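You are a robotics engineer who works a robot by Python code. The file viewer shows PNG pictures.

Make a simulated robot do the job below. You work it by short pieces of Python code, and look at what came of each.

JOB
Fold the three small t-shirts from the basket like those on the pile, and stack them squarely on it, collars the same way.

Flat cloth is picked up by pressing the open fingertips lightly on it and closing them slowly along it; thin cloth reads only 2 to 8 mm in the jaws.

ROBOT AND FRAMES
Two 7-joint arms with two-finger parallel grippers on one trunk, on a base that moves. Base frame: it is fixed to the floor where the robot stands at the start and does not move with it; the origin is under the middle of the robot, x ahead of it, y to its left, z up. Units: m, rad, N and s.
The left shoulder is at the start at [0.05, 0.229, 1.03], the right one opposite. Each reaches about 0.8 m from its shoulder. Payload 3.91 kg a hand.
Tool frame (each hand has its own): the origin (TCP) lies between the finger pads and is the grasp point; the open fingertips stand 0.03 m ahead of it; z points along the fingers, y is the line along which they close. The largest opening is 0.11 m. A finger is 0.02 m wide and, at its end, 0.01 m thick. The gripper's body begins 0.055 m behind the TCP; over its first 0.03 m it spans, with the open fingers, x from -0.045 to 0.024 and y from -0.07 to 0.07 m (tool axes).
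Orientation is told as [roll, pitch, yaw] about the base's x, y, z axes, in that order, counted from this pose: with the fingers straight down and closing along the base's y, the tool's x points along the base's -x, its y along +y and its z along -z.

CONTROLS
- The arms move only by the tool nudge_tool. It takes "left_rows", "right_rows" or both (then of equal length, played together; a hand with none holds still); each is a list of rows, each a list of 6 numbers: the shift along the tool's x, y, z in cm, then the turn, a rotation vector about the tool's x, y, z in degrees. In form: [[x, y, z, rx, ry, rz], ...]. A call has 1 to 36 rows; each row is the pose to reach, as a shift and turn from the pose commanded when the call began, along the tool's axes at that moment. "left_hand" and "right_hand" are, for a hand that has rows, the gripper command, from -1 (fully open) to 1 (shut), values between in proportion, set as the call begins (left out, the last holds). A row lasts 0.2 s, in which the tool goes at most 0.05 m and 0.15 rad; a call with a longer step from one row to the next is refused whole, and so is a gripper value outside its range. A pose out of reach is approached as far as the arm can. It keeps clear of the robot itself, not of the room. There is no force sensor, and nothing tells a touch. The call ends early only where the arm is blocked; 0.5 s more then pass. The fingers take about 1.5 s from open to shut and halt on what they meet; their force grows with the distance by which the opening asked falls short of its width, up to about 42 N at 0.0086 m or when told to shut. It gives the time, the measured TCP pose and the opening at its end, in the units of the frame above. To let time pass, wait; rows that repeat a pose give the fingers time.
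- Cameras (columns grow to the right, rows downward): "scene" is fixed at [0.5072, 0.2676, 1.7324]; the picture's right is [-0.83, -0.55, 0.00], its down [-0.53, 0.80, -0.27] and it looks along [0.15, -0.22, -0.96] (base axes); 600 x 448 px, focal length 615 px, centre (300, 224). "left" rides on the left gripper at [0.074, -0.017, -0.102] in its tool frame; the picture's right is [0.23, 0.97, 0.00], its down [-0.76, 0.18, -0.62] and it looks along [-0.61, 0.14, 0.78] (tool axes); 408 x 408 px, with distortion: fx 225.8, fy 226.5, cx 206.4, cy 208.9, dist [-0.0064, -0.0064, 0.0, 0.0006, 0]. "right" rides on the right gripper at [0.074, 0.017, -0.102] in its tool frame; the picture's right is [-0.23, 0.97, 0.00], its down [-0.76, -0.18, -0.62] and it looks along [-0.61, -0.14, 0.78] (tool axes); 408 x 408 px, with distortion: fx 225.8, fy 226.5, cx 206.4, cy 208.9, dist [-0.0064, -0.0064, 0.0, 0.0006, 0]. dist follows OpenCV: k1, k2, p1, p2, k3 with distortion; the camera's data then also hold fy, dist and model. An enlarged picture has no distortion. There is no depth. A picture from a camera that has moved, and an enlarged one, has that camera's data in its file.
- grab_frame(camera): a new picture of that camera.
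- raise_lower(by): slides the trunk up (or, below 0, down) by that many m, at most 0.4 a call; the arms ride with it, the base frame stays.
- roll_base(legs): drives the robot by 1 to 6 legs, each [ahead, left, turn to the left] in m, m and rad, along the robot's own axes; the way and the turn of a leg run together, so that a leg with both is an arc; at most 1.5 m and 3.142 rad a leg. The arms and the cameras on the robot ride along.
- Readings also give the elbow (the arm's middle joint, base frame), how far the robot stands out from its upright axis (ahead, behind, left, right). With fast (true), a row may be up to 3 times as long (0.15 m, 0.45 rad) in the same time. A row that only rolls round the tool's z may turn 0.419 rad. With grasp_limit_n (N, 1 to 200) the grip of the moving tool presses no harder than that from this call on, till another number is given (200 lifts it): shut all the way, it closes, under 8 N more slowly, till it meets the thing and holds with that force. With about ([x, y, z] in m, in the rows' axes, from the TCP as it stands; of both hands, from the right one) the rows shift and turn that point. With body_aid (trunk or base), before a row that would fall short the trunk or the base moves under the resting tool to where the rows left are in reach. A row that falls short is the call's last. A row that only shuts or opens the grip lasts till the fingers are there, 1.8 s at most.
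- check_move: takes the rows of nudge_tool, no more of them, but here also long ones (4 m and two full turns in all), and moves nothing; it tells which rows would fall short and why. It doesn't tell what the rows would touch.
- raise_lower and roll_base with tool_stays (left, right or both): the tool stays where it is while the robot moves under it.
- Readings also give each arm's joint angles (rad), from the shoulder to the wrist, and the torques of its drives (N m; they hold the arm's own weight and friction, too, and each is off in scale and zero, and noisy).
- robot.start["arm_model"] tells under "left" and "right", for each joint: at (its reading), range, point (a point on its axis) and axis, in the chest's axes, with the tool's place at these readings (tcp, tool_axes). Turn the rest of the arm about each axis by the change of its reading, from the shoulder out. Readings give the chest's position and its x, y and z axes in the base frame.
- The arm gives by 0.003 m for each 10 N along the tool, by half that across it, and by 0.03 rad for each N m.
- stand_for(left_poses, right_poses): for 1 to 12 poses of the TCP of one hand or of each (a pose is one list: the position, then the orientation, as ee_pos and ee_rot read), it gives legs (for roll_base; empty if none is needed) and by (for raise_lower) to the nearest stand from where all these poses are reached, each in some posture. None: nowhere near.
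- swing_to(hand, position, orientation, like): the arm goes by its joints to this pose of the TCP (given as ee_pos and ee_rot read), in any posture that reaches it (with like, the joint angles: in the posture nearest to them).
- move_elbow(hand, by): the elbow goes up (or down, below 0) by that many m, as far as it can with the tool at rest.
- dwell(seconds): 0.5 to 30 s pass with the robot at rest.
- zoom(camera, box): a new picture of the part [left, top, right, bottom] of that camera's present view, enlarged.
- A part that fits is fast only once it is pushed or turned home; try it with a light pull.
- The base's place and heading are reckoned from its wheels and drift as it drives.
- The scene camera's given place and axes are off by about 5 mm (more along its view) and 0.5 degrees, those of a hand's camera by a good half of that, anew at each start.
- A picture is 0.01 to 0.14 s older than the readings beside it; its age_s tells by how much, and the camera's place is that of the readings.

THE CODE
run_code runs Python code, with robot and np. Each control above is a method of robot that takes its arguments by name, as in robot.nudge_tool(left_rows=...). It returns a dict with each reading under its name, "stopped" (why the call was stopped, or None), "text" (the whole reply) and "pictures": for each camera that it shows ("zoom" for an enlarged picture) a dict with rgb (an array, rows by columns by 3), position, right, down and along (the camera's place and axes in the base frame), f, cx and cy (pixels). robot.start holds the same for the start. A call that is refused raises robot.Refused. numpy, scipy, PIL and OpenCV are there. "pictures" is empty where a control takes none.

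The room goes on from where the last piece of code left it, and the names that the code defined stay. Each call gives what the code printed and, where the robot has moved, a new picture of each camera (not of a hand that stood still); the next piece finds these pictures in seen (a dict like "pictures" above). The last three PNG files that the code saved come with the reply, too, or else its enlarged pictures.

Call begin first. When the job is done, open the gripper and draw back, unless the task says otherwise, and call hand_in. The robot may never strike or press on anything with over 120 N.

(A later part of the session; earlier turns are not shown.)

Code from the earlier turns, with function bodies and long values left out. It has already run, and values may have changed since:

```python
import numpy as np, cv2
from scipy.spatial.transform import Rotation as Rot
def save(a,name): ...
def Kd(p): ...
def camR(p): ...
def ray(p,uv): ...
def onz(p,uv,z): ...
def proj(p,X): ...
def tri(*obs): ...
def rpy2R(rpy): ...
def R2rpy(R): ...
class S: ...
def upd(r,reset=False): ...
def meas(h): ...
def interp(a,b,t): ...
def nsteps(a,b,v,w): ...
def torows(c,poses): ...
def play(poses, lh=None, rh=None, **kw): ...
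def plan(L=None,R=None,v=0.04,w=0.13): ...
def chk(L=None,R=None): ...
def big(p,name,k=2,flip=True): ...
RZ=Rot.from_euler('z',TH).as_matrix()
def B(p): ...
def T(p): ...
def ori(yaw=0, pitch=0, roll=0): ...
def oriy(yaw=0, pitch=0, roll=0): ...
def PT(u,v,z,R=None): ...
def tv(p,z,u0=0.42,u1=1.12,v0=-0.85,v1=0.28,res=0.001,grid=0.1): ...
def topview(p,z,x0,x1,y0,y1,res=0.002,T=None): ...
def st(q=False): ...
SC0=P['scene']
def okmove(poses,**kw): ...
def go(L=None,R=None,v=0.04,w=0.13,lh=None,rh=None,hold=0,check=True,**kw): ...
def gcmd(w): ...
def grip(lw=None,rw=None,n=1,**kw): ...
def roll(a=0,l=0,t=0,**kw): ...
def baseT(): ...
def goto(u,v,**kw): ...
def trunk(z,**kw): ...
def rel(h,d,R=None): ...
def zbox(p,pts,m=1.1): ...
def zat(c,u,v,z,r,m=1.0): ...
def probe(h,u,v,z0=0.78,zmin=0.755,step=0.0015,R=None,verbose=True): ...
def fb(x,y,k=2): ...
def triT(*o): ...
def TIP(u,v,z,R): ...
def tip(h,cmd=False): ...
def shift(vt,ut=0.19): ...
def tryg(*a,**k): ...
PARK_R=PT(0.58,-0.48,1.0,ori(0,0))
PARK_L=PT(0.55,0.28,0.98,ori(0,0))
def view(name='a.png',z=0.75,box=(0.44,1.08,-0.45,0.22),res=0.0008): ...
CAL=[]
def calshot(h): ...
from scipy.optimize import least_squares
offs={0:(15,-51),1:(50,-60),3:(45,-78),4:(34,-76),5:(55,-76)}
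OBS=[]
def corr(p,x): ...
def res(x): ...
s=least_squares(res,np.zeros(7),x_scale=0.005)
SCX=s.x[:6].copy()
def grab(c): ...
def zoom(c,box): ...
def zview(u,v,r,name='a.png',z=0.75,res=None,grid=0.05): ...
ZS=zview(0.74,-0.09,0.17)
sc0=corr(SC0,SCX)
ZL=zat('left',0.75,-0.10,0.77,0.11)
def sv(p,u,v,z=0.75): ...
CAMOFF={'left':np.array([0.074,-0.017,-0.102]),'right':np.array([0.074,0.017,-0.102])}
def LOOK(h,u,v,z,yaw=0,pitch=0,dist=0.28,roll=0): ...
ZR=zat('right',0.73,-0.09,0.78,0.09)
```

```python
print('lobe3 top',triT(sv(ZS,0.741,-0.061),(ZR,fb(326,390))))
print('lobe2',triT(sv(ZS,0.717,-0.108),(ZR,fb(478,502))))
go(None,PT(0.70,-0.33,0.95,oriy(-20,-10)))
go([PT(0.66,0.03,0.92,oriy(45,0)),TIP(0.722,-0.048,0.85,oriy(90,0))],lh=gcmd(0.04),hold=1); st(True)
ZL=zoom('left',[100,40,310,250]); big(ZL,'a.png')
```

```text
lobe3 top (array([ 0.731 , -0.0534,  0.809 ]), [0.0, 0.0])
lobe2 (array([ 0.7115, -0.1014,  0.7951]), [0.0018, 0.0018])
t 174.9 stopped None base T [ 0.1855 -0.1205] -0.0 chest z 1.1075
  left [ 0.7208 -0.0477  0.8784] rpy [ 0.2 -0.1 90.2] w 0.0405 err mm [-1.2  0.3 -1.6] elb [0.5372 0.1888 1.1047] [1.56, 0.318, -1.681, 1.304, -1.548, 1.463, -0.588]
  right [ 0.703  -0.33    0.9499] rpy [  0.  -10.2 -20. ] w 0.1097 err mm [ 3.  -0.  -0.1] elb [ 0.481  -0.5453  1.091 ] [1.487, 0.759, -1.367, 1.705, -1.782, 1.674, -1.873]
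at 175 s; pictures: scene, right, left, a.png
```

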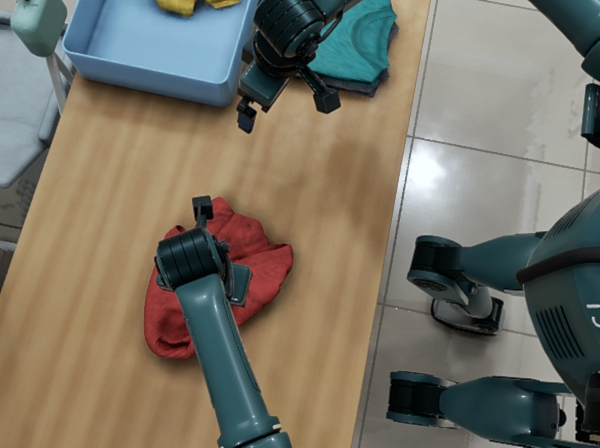

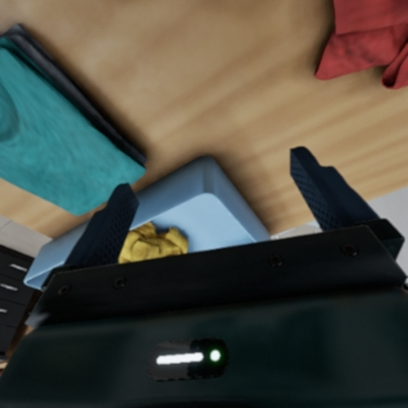

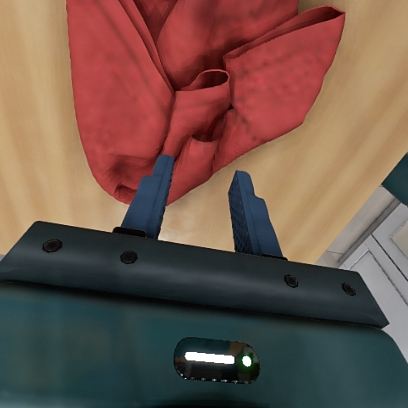

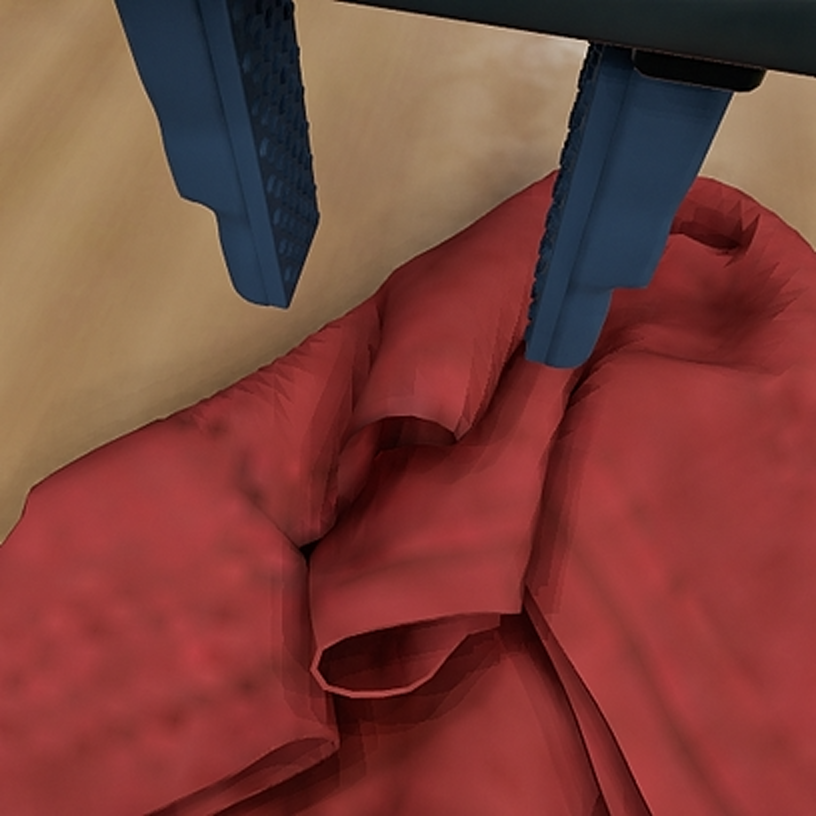

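```python
print(triT(sv(ZS,0.717,-0.108),(ZL,fb(318,680))),triT(sv(ZS,0.757,-0.09),(ZL,fb(522,612))))
go(TIP(0.722,-0.087,0.83,oriy(90,0)))
go(TIP(0.722,-0.087,0.779,oriy(90,0)),v=0.015)
grip(0,None,n=2); st()
go([TIP(0.722,-0.07,0.83,oriy(90,0)),TIP(0.70,0.07,0.87,oriy(90,0))],v=0.025); st()
ZS=zview(0.74,-0.05,0.2)
```

```text
(array([ 0.7143, -0.1005,  0.7821]), [0.0026, 0.0026]) (array([ 0.7504, -0.0818,  0.7981]), [0.0024, 0.0024])
t 178.1 stopped None base T [ 0.1855 -0.1205] -0.0 chest z 1.1075
  left [ 0.7207 -0.0867  0.8083] rpy [-0.1 -0.1 90. ] w 0.003 err mm [-1.3  0.3 -0.7] elb [0.5453 0.1488 1.0644] 
  right [ 0.7031 -0.3301  0.9498] rpy [  0.  -10.2 -20. ] w 0.1097 err mm [ 3.1 -0.1 -0.2] elb [ 0.481  -0.5453  1.091 ] 
t 180.4 stopped None base T [ 0.1855 -0.1205] -0.0 chest z 1.1075
  left [0.6998 0.0708 0.897 ] rpy [ 0.1  0.  90. ] w 0.003 err mm [-0.2  0.8 -3. ] elb [0.4951 0.2867 1.1116] 
  right [ 0.7031 -0.3304  0.9498] rpy [  0.  -10.1 -20. ] w 0.1097 err mm [ 3.1 -0.4 -0.2] elb [ 0.481  -0.5453  1.091 ]
at 180 s; pictures: scene, left, a.png
```

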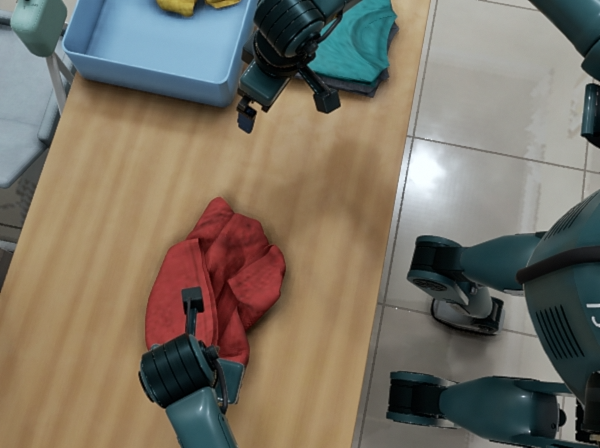

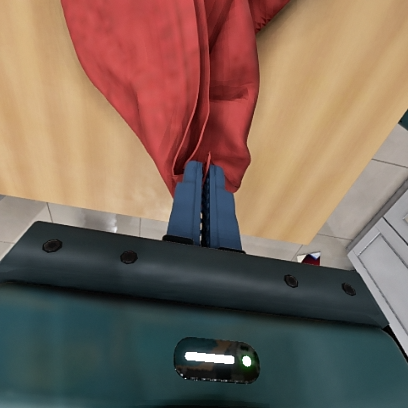

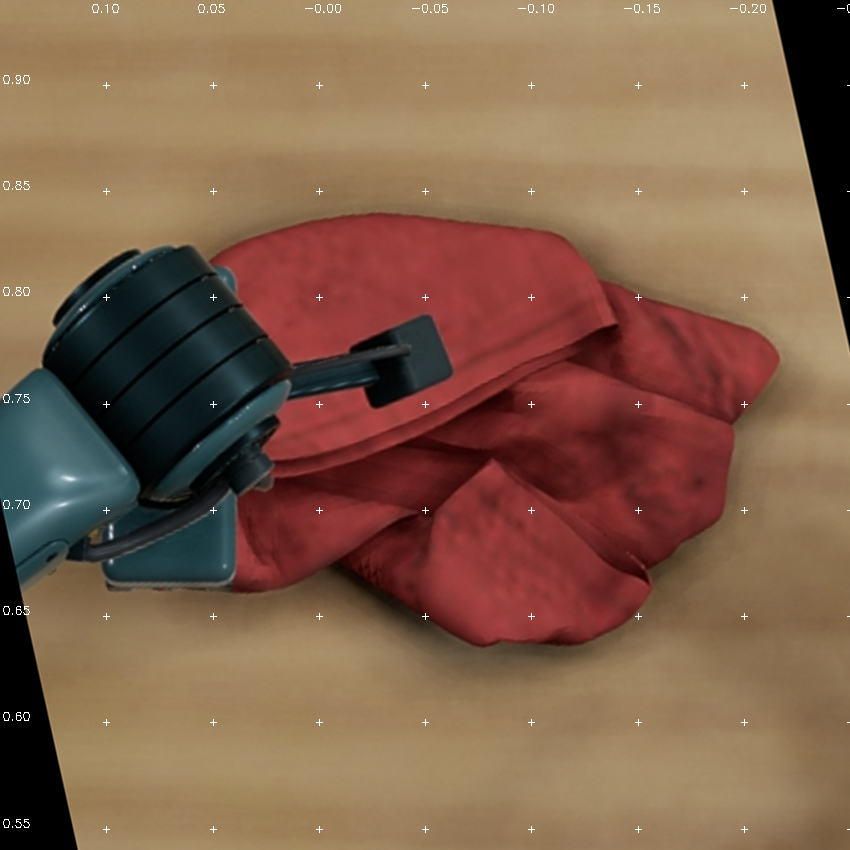

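```python
go(None,[PT(0.76,-0.22,0.92,oriy(-50,0)),TIP(0.795,-0.125,0.84,oriy(-70,0))],rh=gcmd(0.045),hold=1); st(True)
ZR=zoom('right',[100,20,310,230]); big(ZR,'a.png')
```

```text
t 183.4 stopped None base T [ 0.1854 -0.1206] -0.0 chest z 1.1075
  left [0.7016 0.0693 0.9003] rpy [-0.1 -0.1 90. ] w 0.003 err mm [ 1.6 -0.7  0.3] elb [0.4951 0.2867 1.1116] [1.595, 0.667, -1.663, 1.552, -1.552, 1.494, -0.693]
  right [ 0.794  -0.1238  0.87  ] rpy [  0.1   0.2 -70.2] w 0.0453 err mm [-1.   1.2  0. ] elb [ 0.5449 -0.2924  1.072 ] [1.438, -0.113, -1.401, 0.548, -1.796, 1.55, -1.26]
at 183 s; pictures: scene, right, a.png
```

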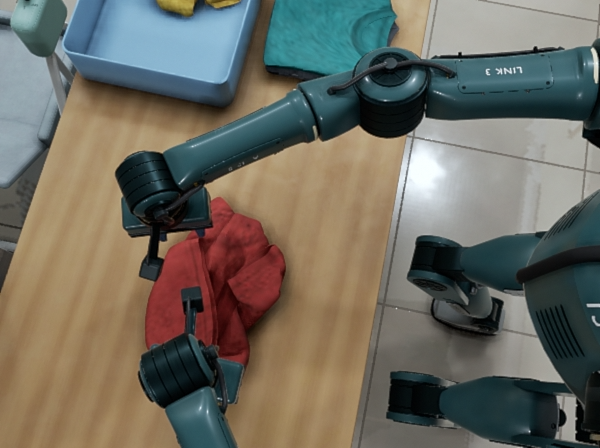

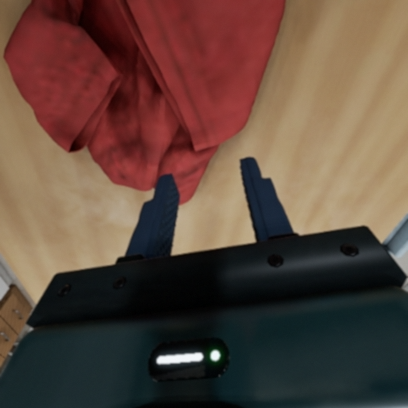

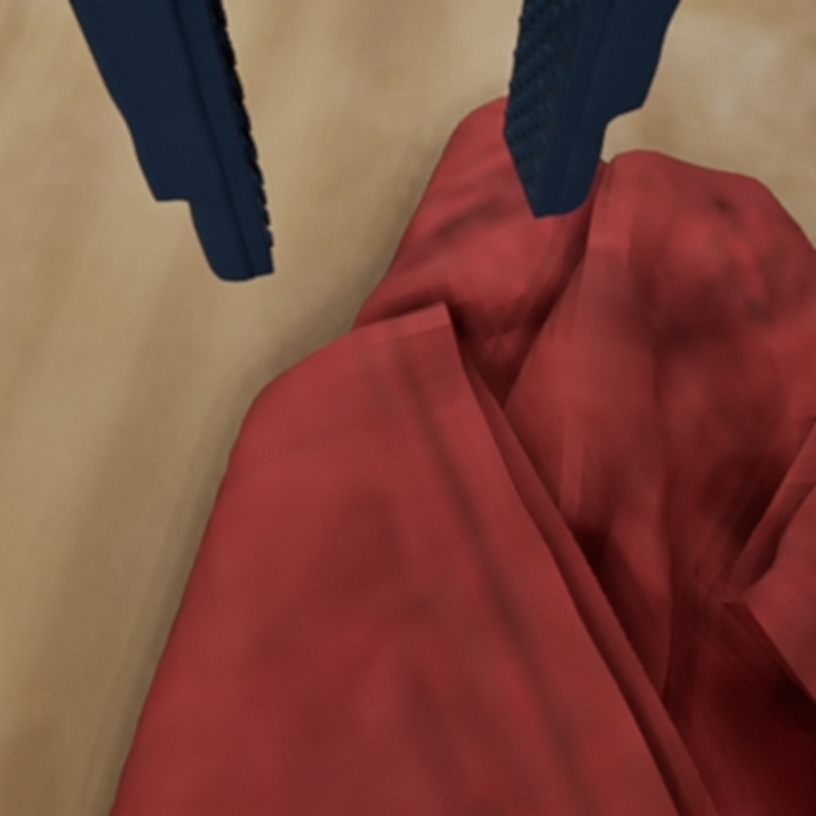

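```python
print(triT(sv(ZS,0.786,-0.140),(ZR,fb(446,305))))
print(triT(sv(ZS,0.826,-0.115),(ZR,fb(255,400))))
print(triT(sv(ZS,0.77,-0.215),(ZR,fb(495,98))))
```

```text
(array([ 0.7831, -0.1372,  0.7682]), [0.0014, 0.0014])
(array([ 0.831 , -0.1181,  0.7376]), [0.0018, 0.0018])
(array([ 0.7722, -0.2161,  0.7512]), [0.0027, 0.0027])
at 183 s; pictures: none, as the robot has not moved
```

```python
Rr=oriy(15,-8)
go(None,TIP(0.797,-0.122,0.83,Rr),rh=gcmd(0.045))
go(None,TIP(0.797,-0.122,0.757,Rr),v=0.015)
grip(None,0,n=2); st()
go(None,TIP(0.77,-0.14,0.87,oriy(10,-8)),v=0.02); st()
```

```text
t 189.3 stopped None base T [ 0.1855 -0.1205] -0.0 chest z 1.1075
  left [0.7016 0.0697 0.9001] rpy [-0.1 -0.1 90. ] w 0.003 err mm [ 1.6 -0.3  0.1] elb [0.4951 0.2867 1.1116] 
  right [ 0.7937 -0.1233  0.7863] rpy [ 0.  -7.7 15. ] w 0.0024 err mm [ 0.7 -0.2 -0.4] elb [ 0.5437 -0.3214  1.028 ] 
t 191.1 stopped None base T [ 0.1855 -0.1205] -0.0 chest z 1.1072
  left [0.7017 0.0697 0.9001] rpy [-0.1 -0.1 90. ] w 0.003 err mm [ 1.7 -0.3  0.1] elb [0.4903 0.2867 1.1163] 
  right [ 0.7666 -0.1405  0.8977] rpy [-0. -8. 10.] w 0.0024 err mm [ 0.7  0.2 -2. ] elb [ 0.5475 -0.3767  1.0785]
at 191 s; pictures: scene, right
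```

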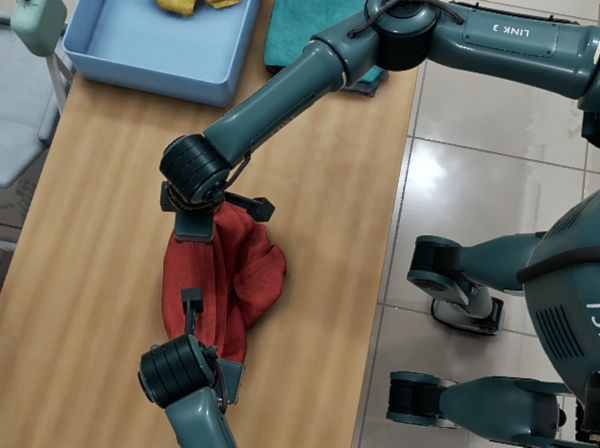

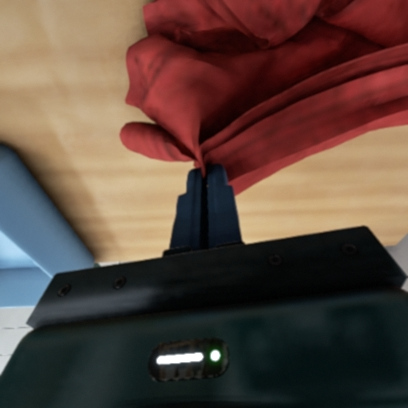

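```python
ZR=zoom('right',[100,20,310,230]); big(ZR,'a.png')
go(TIP(0.72,0.04,0.95,oriy(90,0)),TIP(0.75,-0.18,0.95,oriy(10,-8)),v=0.02); st()
ZR=zoom('right',[60,0,350,240]); big(ZR,'b.png')
```

```text
t 193.6 stopped None base T [ 0.1854 -0.1206] -0.0 chest z 1.1071
  left [0.7211 0.0382 0.9778] rpy [ 0.1 -0.1 90. ] w 0.003 err mm [ 1.1 -1.8 -2.2] elb [0.5116 0.2523 1.1491] 
  right [ 0.7464 -0.1807  0.9797] rpy [ 0.  -7.9 10. ] w 0.0024 err mm [ 0.5  0.  -0. ] elb [ 0.5457 -0.4241  1.1132]
at 194 s; pictures: scene, right, left, a.png, b.png
```

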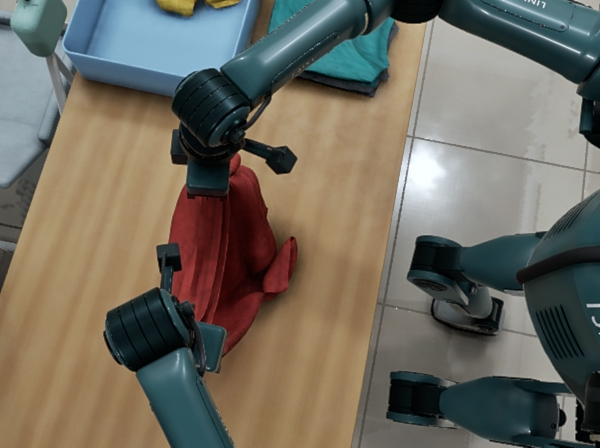

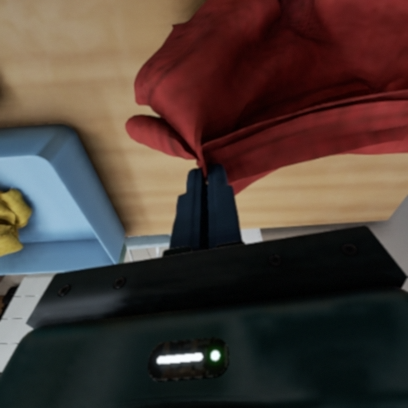

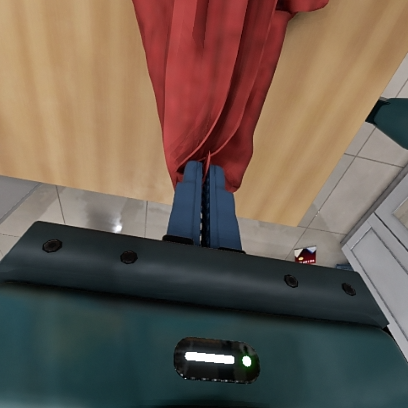

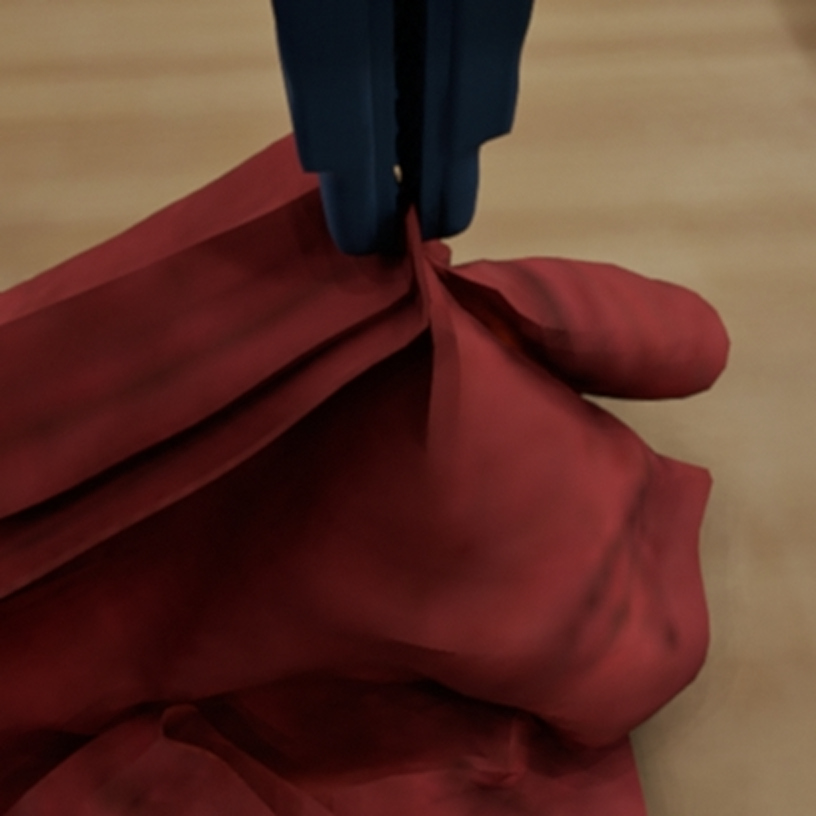

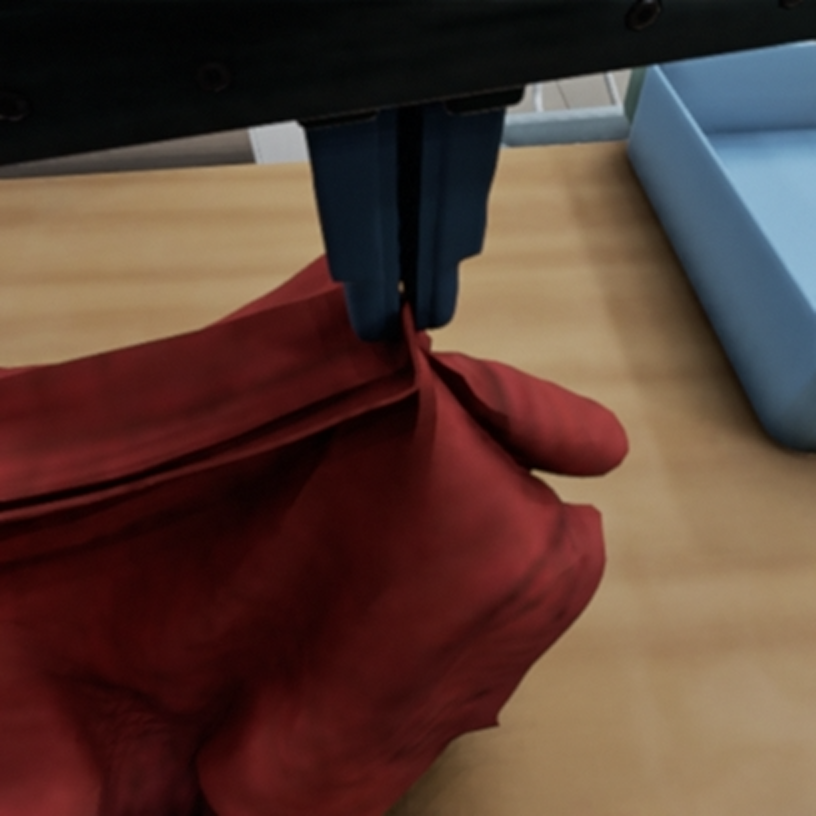

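```python
trunk(1.25)
go(TIP(0.72,0.02,1.17,ori(90,-15)),TIP(0.73,-0.20,1.17,ori(10,-15)),v=0.03); st(True)
grip(None,0.04,n=3)
go(None,TIP(0.70,-0.30,1.17,ori(10,-20)),v=0.03)
tryg(None,LOOK('right',0.72,0.0,1.0,30,-55,0.40)); st(True)
ZR=zat('right',0.72,0.0,0.98,0.17); big(ZR,'a.png')
```

```text
t 198.4 stopped None base T [ 0.1854 -0.1206] -0.0 chest z 1.2496
  left [0.7129 0.0188 1.2016] rpy [-15.   -0.1  90.1] w 0.003 err mm [ 0.6 -1.2  2.6] elb [0.4927 0.2667 1.3338] [1.878, 0.579, -1.566, 1.595, -1.532, 1.6, -0.562]
  right [ 0.7212 -0.2001  1.2007] rpy [ -2.6 -15.1  10.2] w 0.0024 err mm [-1.  -0.1  1.7] elb [ 0.5307 -0.4502  1.2944] [1.71, 0.403, -1.337, 1.494, -1.702, 1.744, -2.243]
not moved: right hand would fall short: row 6, 7 (row 6: joint 4 at its end (1 is at the shoulder); short by 0.013 m and 0.035 rad; the last pose is in reach with the trunk moved by -0.1 m; with body_aid the robot looks for a place from which the rows are in reach)
t 200.9 stopped None base T [ 0.1855 -0.1205] -0.0 chest z 1.2497
  left [0.7133 0.0194 1.2016] rpy [-14.9  -0.1  90.1] w 0.003 err mm [ 1.1 -0.6  2.6] elb [0.4927 0.2667 1.3338] [1.878, 0.579, -1.566, 1.592, -1.531, 1.602, -0.564]
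  right [ 0.6915 -0.2997  1.1994] rpy [ -3.6 -19.8  10.7] w 0.0397 err mm [1.7 0.3 1.2] elb [ 0.479  -0.5495  1.2795] [1.681, 0.754, -1.295, 1.815, -1.716, 1.716, -2.286]
at 201 s; pictures: scene, right, left, a.png
```

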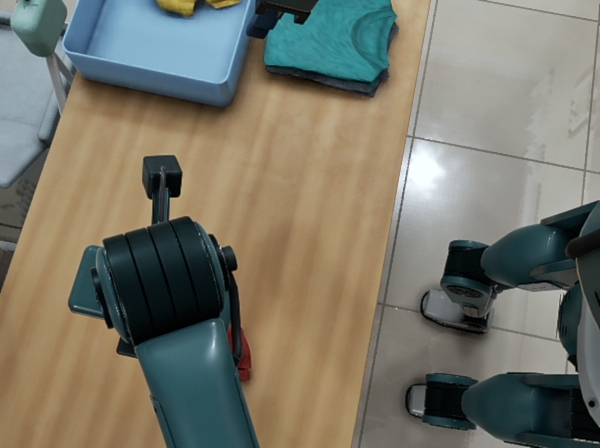

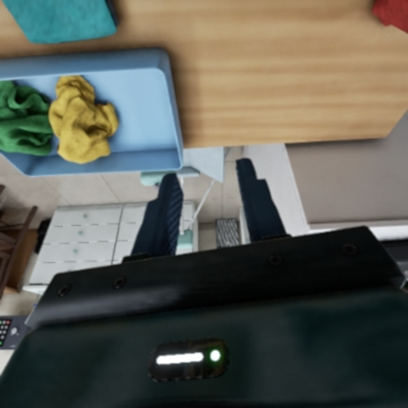

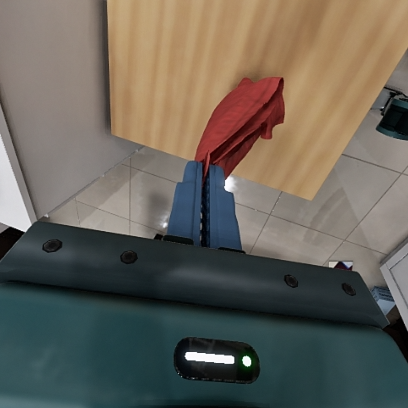

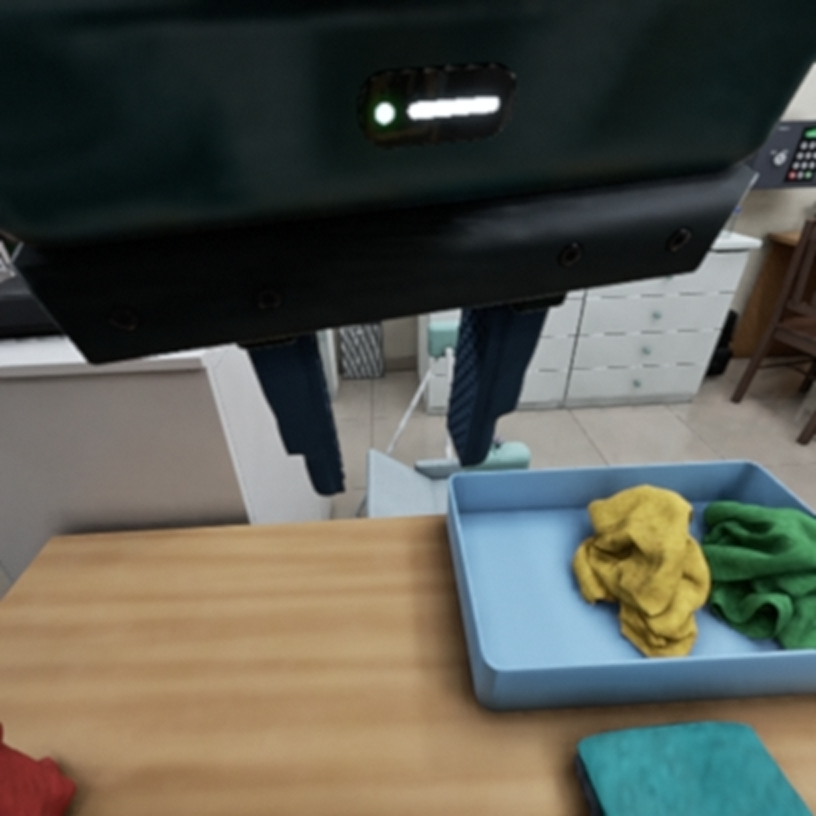

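```python
def aim(z,x):
    z=np.array(z,float); z/=np.linalg.norm(z); x=np.array(x,float); x=x-z*(x@z); x/=np.linalg.norm(x)
    return RZ@np.stack([x,np.cross(z,x),z],1)
def spin(l=None,r=None):
    poses={}; n=int(np.ceil(max(abs(l or 0),abs(r or 0))/22))
    for h,a in (('left',l),('right',r)):
        if a is None: continue
        p,R=S.cmd[h]; poses[h]=[(p,R@Rot.from_euler('z',a*(i+1)/n,degrees=True).as_matrix()) for i in range(n)]
    ok,t=okmove(poses)
    if not ok: raise RuntimeError(t)
    return play(poses)
spin(r=150); st(True)
tryg(TIP(0.72,0.0,1.28,ori(90,-15)),TIP(0.68,-0.27,1.05,aim([0.4,1,-0.3],[0,0,1])),rh=-1); st(True)
ZR=zat('right',0.72,0.0,1.03,0.17); big(ZR,'a.png',2,False)
```

```text
t 204.2 stopped None base T [ 0.1855 -0.1205] -0.0 chest z 1.2497
  left [0.7133 0.0192 1.2017] rpy [-14.9  -0.1  90.1] w 0.003 err mm [ 1.  -0.8  2.7] elb [0.4927 0.2667 1.3338] [1.878, 0.579, -1.566, 1.592, -1.531, 1.602, -0.564]
  right [ 0.6897 -0.3004  1.1979] rpy [  13.1   15.4 -138.4] w 0.0397 err mm [-0.  -0.4 -0.3] elb [ 0.4865 -0.5383  1.2565] [1.567, 0.726, -1.147, 1.819, -1.785, 1.806, 0.321]
t 206.5 stopped None base T [ 0.1855 -0.1205] -0.0 chest z 1.2492
  left [ 0.7111 -0.0003  1.3104] rpy [-14.9  -0.1  89.9] w 0.003 err mm [-1.2 -0.3  1.4] elb [0.4979 0.2213 1.3839] [2.044, 0.435, -1.485, 1.351, -1.417, 1.782, -0.635]
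  right [ 0.668  -0.2977  1.0595] rpy [   0.7   74.5 -111.3] w 0.1101 err mm [-1.3 -0.8  1.5] elb [ 0.3412 -0.62    1.1254] [0.562, 1.084, -0.761, 1.834, -0.852, 0.649, -1.244]
at 207 s; pictures: scene, right, left, a.png
```

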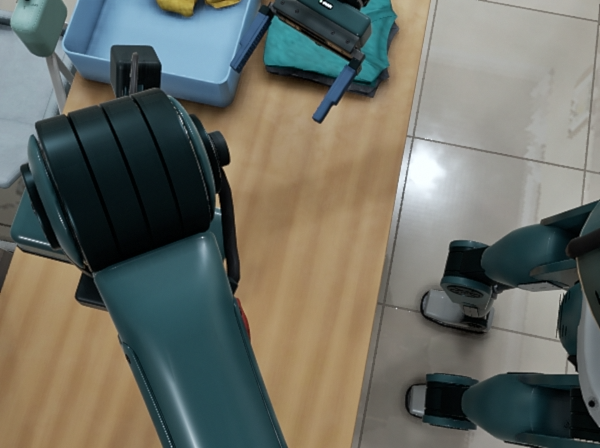

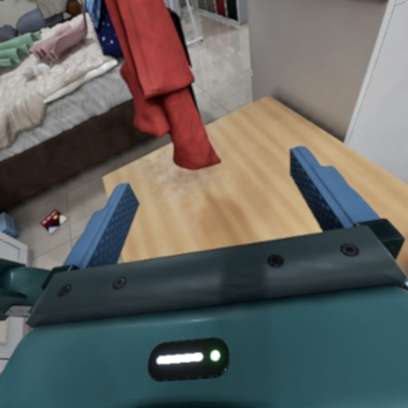

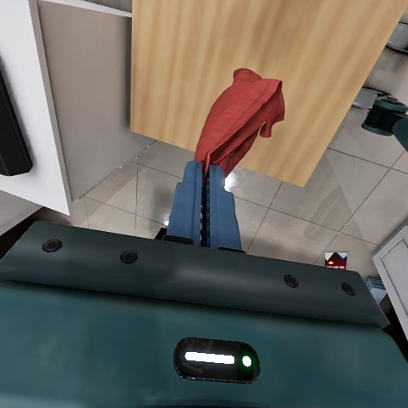

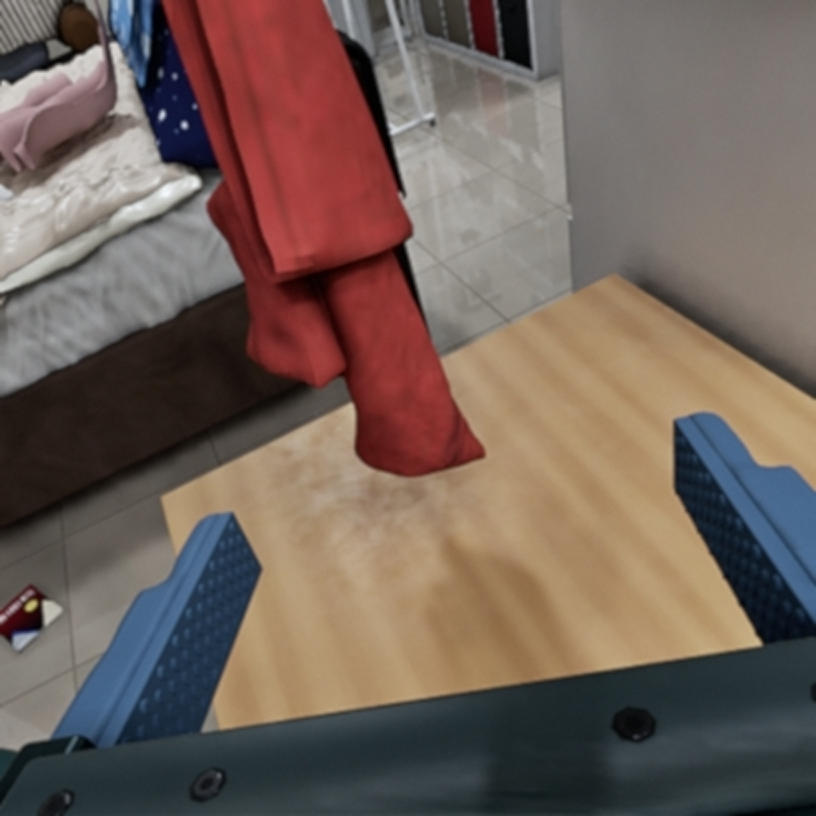

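```python
def nb(x,y,k=2): return ((x+0.5)/k-0.5,(y+0.5)/k-0.5)
tryg(None,TIP(0.67,-0.22,1.02,aim([0.3,1,0.0],[0,0,1]))); st(True)
robot.dwell(seconds=1)
ZR=zoom('right',[90,0,300,210]); big(ZR,'a.png',2,False)
ZL=zoom('left',[180,50,310,180]); big(ZL,'b.png',2,False)
```

```text
t 210.1 stopped None base T [ 0.1855 -0.1205] -0.0 chest z 1.2492
  left [ 0.71   -0.0009  1.311 ] rpy [-15.   -0.1  90. ] w 0.003 err mm [-2.2 -0.9  2. ] elb [0.4963 0.2222 1.3812] [2.042, 0.435, -1.487, 1.351, -1.417, 1.78, -0.635]
  right [ 0.6611 -0.2486  1.0199] rpy [105.   89.8  -2. ] w 0.1101 err mm [-0.2  0.2 -0.1] elb [ 0.335  -0.566   1.0447] [0.36, 0.803, -0.628, 1.676, -0.674, 0.768, -1.637]
at 211 s; pictures: scene, right, a.png, b.png
```

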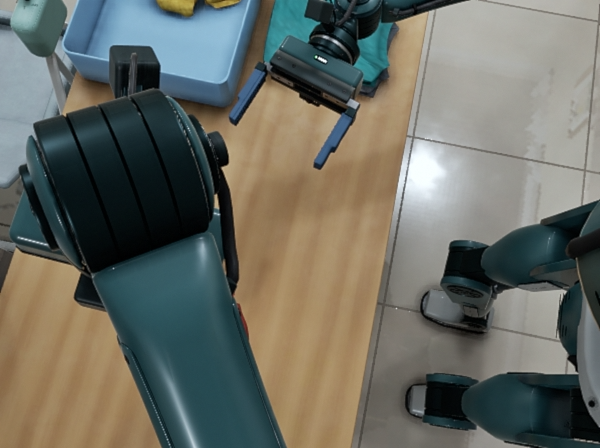

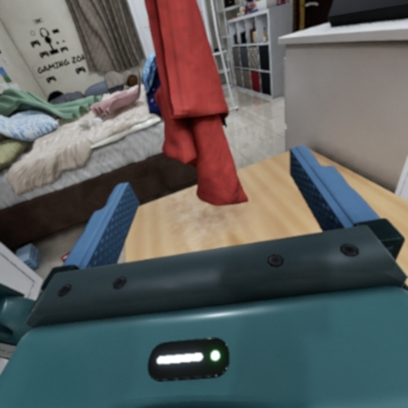

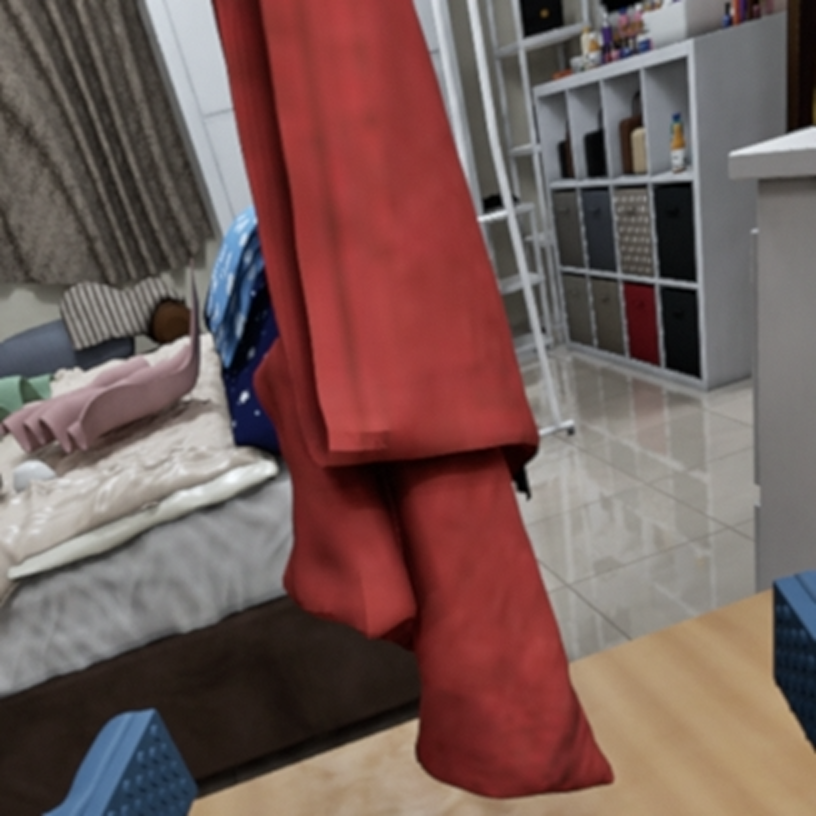

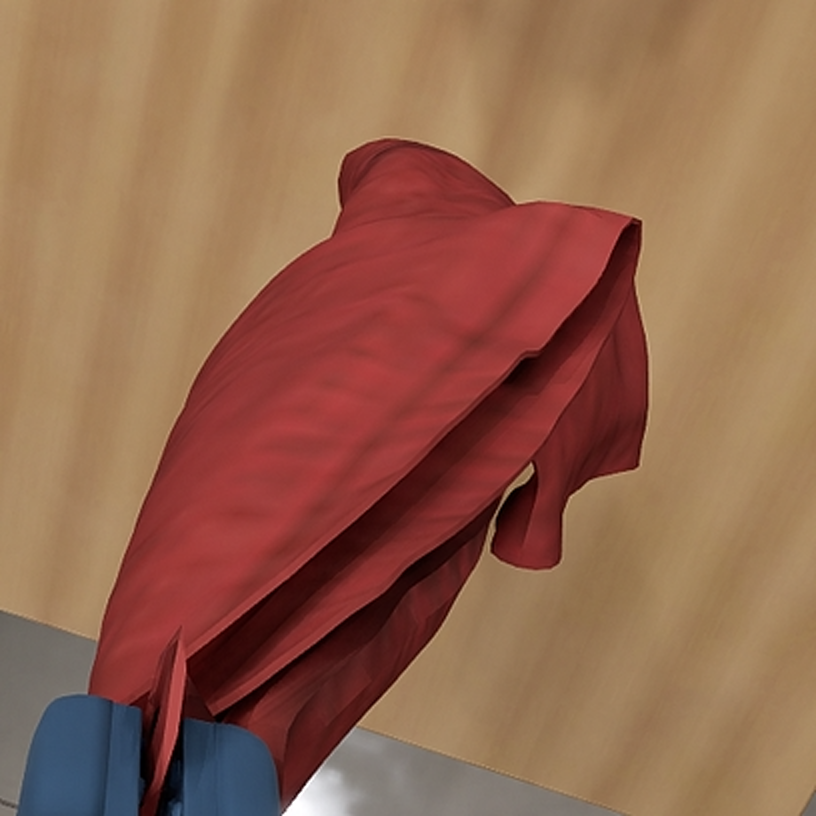

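```python
print('A',triT((ZR,nb(326,463)),(ZL,nb(640,221))))
print('seam',triT((ZR,nb(538,440)),(ZL,nb(280,275))))
print('low',triT((ZR,nb(612,778)),(ZL,nb(345,160))))
print('sleeve/collar',triT((ZR,nb(285,583)),(ZL,nb(639,467))))
```

```text
A (array([ 0.6772, -0.0348,  1.0127]), [0.0002, 0.0002])
seam (array([0.7652, 0.0046, 0.9852]), [0.0024, 0.0024])
low (array([ 0.7749, -0.006 ,  0.8106]), [0.0, 0.0])
sleeve/collar (array([0.6483, 0.0314, 0.953 ]), [0.0014, 0.0014])
at 211 s; pictures: none, as the robot has not moved
```

```python
d=np.array([0.85,0.5,-0.15]); d/=np.linalg.norm(d); Rr=aim(d,[0,0,1])
A=np.array([0.679,-0.033,1.028])
tryg(None,[TIP(0.62,-0.13,1.04,aim([0.6,0.8,-0.1],[0,0,1])),TIP(*(A-0.03*d),Rr)],rh=gcmd(0.05),hold=2); st(True)
ZL=zoom('left',[170,0,350,180]); big(ZL,'b.png',2,False)
```

```text
t 213.3 stopped None base T [ 0.1855 -0.1205] -0.0 chest z 1.2474
  left [ 0.7124 -0.0004  1.3091] rpy [-15.   -0.1  90. ] w 0.003 err mm [ 0.2 -0.4  0.1] elb [0.4955 0.2233 1.3815] [2.046, 0.433, -1.485, 1.347, -1.417, 1.784, -0.639]
  right [ 0.6273 -0.0638  1.0362] rpy [   1.3   81.4 -148.1] w 0.05 err mm [-0.6 -0.7 -0.8] elb [ 0.4592 -0.4575  1.0534] [0.834, 0.433, -1.52, 2.07, -0.501, -1.086, -1.744]
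at 213 s; pictures: scene, right, b.png
```

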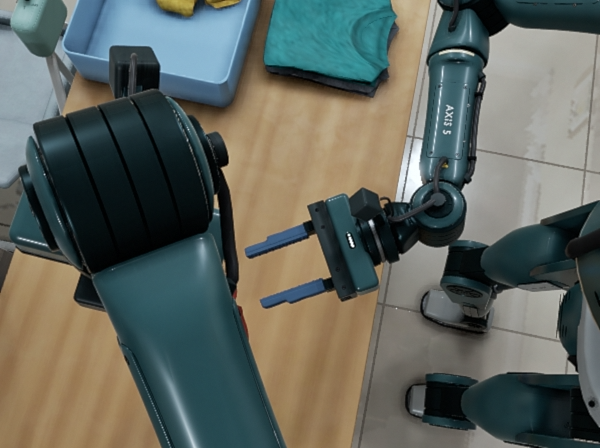

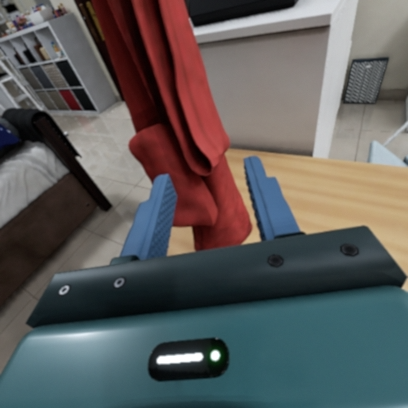

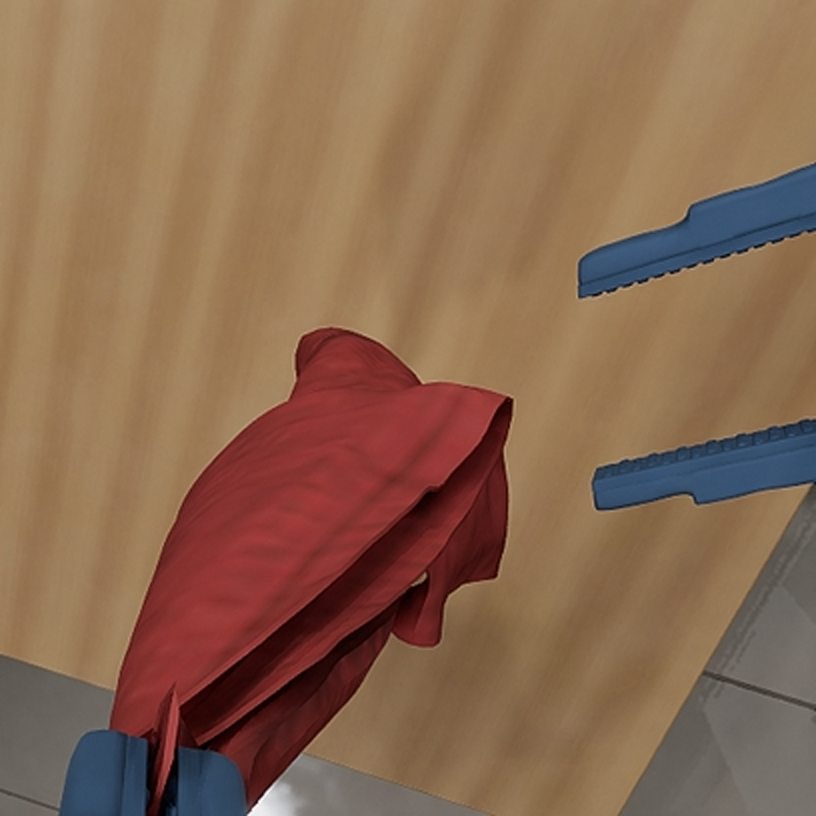

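```python
go(None,TIP(*(A+0.022*d+np.array([0,0,-0.002])),Rr),v=0.02)
grip(None,0,n=2); st(True)
ZL=zoom('left',[170,0,350,180]); big(ZL,'b.png',2,False)
```

```text
t 216.1 stopped None base T [ 0.1855 -0.1205] -0.0 chest z 1.2474
  left [ 0.7124 -0.0007  1.3091] rpy [-15.   -0.1  90. ] w 0.003 err mm [ 0.2 -0.7  0.1] elb [0.4955 0.2233 1.3815] [2.046, 0.433, -1.485, 1.347, -1.417, 1.782, -0.639]
  right [ 0.6723 -0.0381  1.0261] rpy [   1.    81.5 -148.6] w 0.0025 err mm [ 0.1 -1.1 -1.1] elb [ 0.4726 -0.4306  1.0569] [0.874, 0.337, -1.492, 1.868, -0.471, -0.979, -1.714]
at 216 s; pictures: scene, right, b.png
```

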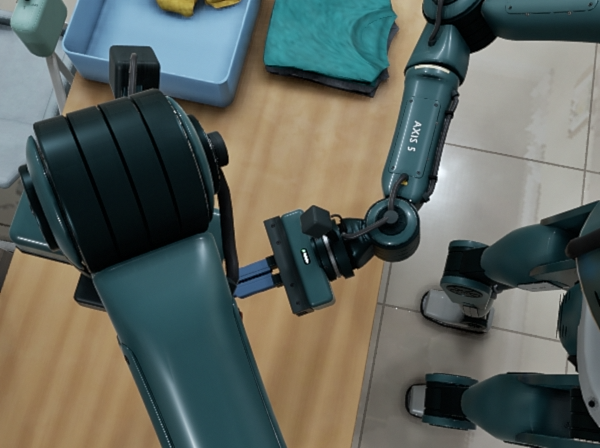

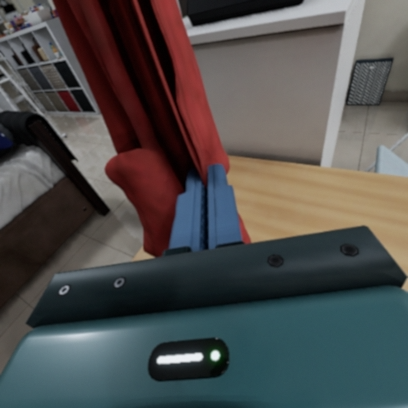

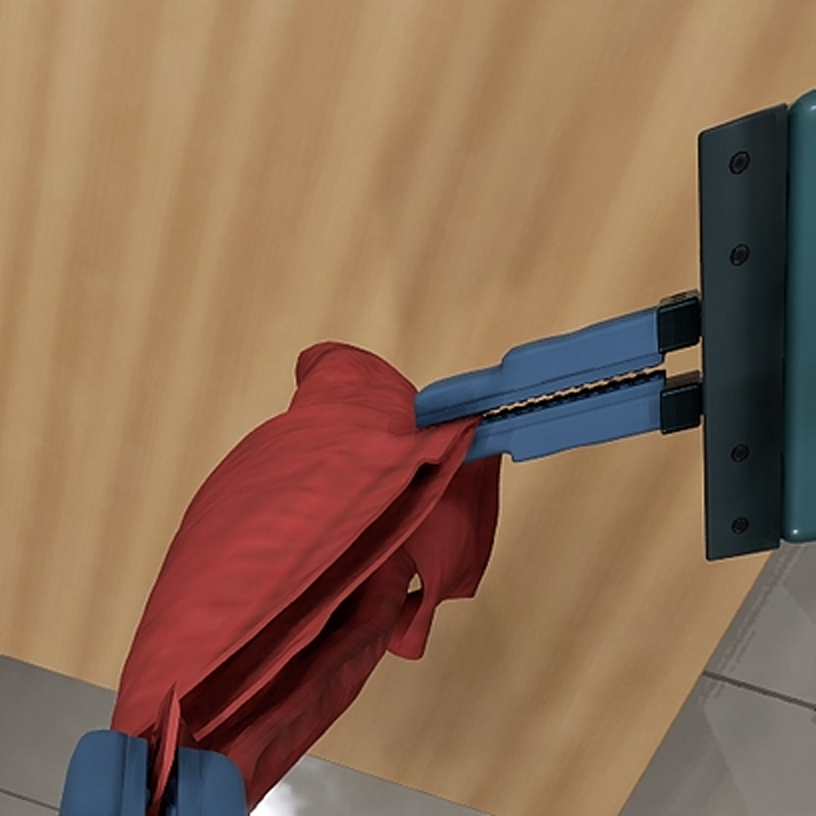

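```python
Ra=S.cmd['right'][1]; Rb=ori(-90,-15)
Ls=[];Rs=[]
for t in (0.25,0.5,0.75,1.0):
    Rt=interp((np.zeros(3),Ra),(np.zeros(3),Rb),t)[1]; a=np.radians(5+85*t)
    lt=np.array([0.72,0.0+0.02*t,1.28-0.05*t]); dd=0.245
    Ls.append(TIP(*lt,ori(90,-15))); Rs.append(TIP(*(lt+[-0.02*(1-t),-dd*np.sin(a),-dd*np.cos(a)]),Rt))
tryg(Ls,Rs,v=0.03,hold=3); st(True)
```

```text
not moved: right hand would fall short: row 11, 12, 13, 14, 15, 16 (row 11: joint 7 at its end (1 is at the shoulder); short by 0.02 m and 0.105 rad; another posture of the arm reaches the last pose; with body_aid the robot looks for a place from which the rows are in reach)
t 216.1 stopped None base T [ 0.1855 -0.1205] -0.0 chest z 1.2474
  left [ 0.7124 -0.0007  1.3091] rpy [-15.   -0.1  90. ] w 0.003 err mm [ 0.2 -0.7  0.1] elb [0.4955 0.2233 1.3815] [2.046, 0.433, -1.485, 1.347, -1.417, 1.782, -0.639]
  right [ 0.6723 -0.0381  1.0261] rpy [   1.    81.5 -148.6] w 0.0025 err mm [ 0.1 -1.1 -1.1] elb [ 0.4726 -0.4306  1.0569] [0.874, 0.337, -1.492, 1.868, -0.471, -0.979, -1.714]
at 218 s; pictures: scene
```

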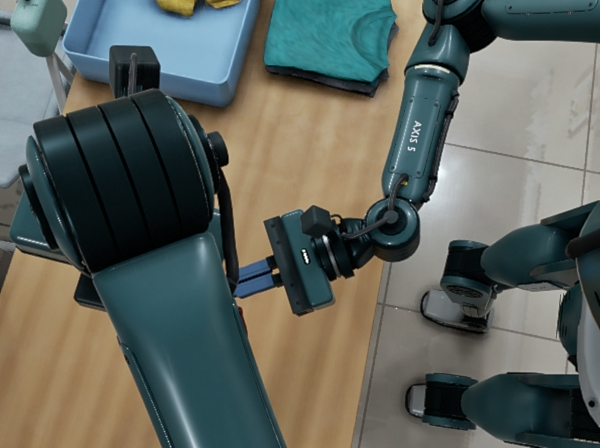

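```python
Ls=[TIP(0.72,0.0,1.28,ori(90,-15)),TIP(0.72,0.01,1.27,ori(90,-15)),TIP(0.72,0.01,1.25,ori(90,-15)),TIP(0.72,0.02,1.23,ori(90,-15))]
Rs=[TIP(0.68,-0.08,1.055,aim([0.6,0.8,-0.1],[0,0,1])),TIP(0.69,-0.13,1.075,aim([0.2,1,-0.1],[0,0,1])),TIP(0.71,-0.19,1.12,aim([0.2,0.8,-0.7],[0,0.5,1])),TIP(0.72,-0.225,1.23,Rb)]
tryg(Ls,Rs,v=0.03,hold=3); st(True)
```

```text
t 223.3 stopped None base T [ 0.1855 -0.1205] -0.0 chest z 1.2495
  left [0.7117 0.0202 1.2612] rpy [-15.  -0.  90.] w 0.003 err mm [-0.5  0.2  2.2] elb [0.4927 0.2495 1.3602] [1.972, 0.538, -1.524, 1.494, -1.457, 1.696, -0.609]
  right [ 0.7118 -0.2245  1.258 ] rpy [ 15.   -0.1 -90.2] w 0.0025 err mm [-0.4  0.5 -1. ] elb [ 0.4599 -0.4519  1.4366] [2.3, 0.405, -2.018, 1.477, -1.117, 1.384, -0.63]
at 223 s; pictures: scene, right, left
```

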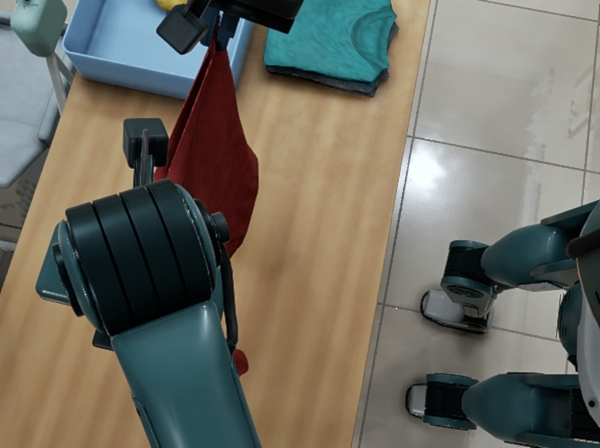

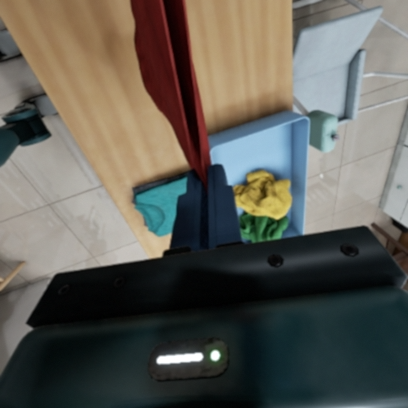

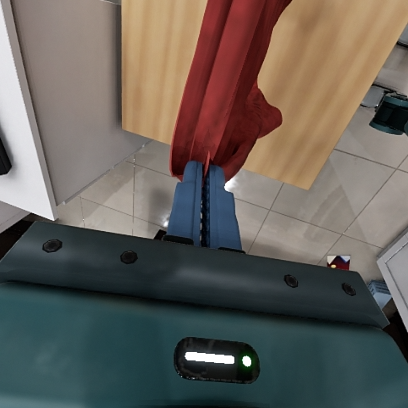

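```python
trunk(1.15,tool_stays='both') if False else None
def both(u,vc,z,half,p,Ly=90,Ry=-90): return TIP(u,vc+half,z,ori(Ly,p)),TIP(u,vc-half,z,ori(Ry,p))
L,R=both(0.92,-0.11,1.22,0.126,-40)
tryg(L,R,v=0.03,hold=3); st(True)
ZS=zat('scene',0.92,-0.11,0.95,0.16); big(ZS,'a.png',1.5,False)
```

```text
t 228.3 stopped None base T [ 0.1855 -0.1205] -0.0 chest z 1.2493
  left [0.8996 0.0171 1.2464] rpy [-40.2   0.3  90.1] w 0.003 err mm [-1.1  1.1  3.4] elb [0.5291 0.1812 1.3264] [1.836, 0.29, -1.588, 0.934, -1.829, 1.208, -0.878]
  right [ 0.8997 -0.2359  1.2439] rpy [ 40.2  -0.2 -89.8] w 0.0025 err mm [-1.   0.1  0.9] elb [ 0.5208 -0.3915  1.3848] [2.051, 0.192, -2.101, 0.909, -1.388, 0.99, -0.848]
at 228 s; pictures: scene, right, left, a.png
```

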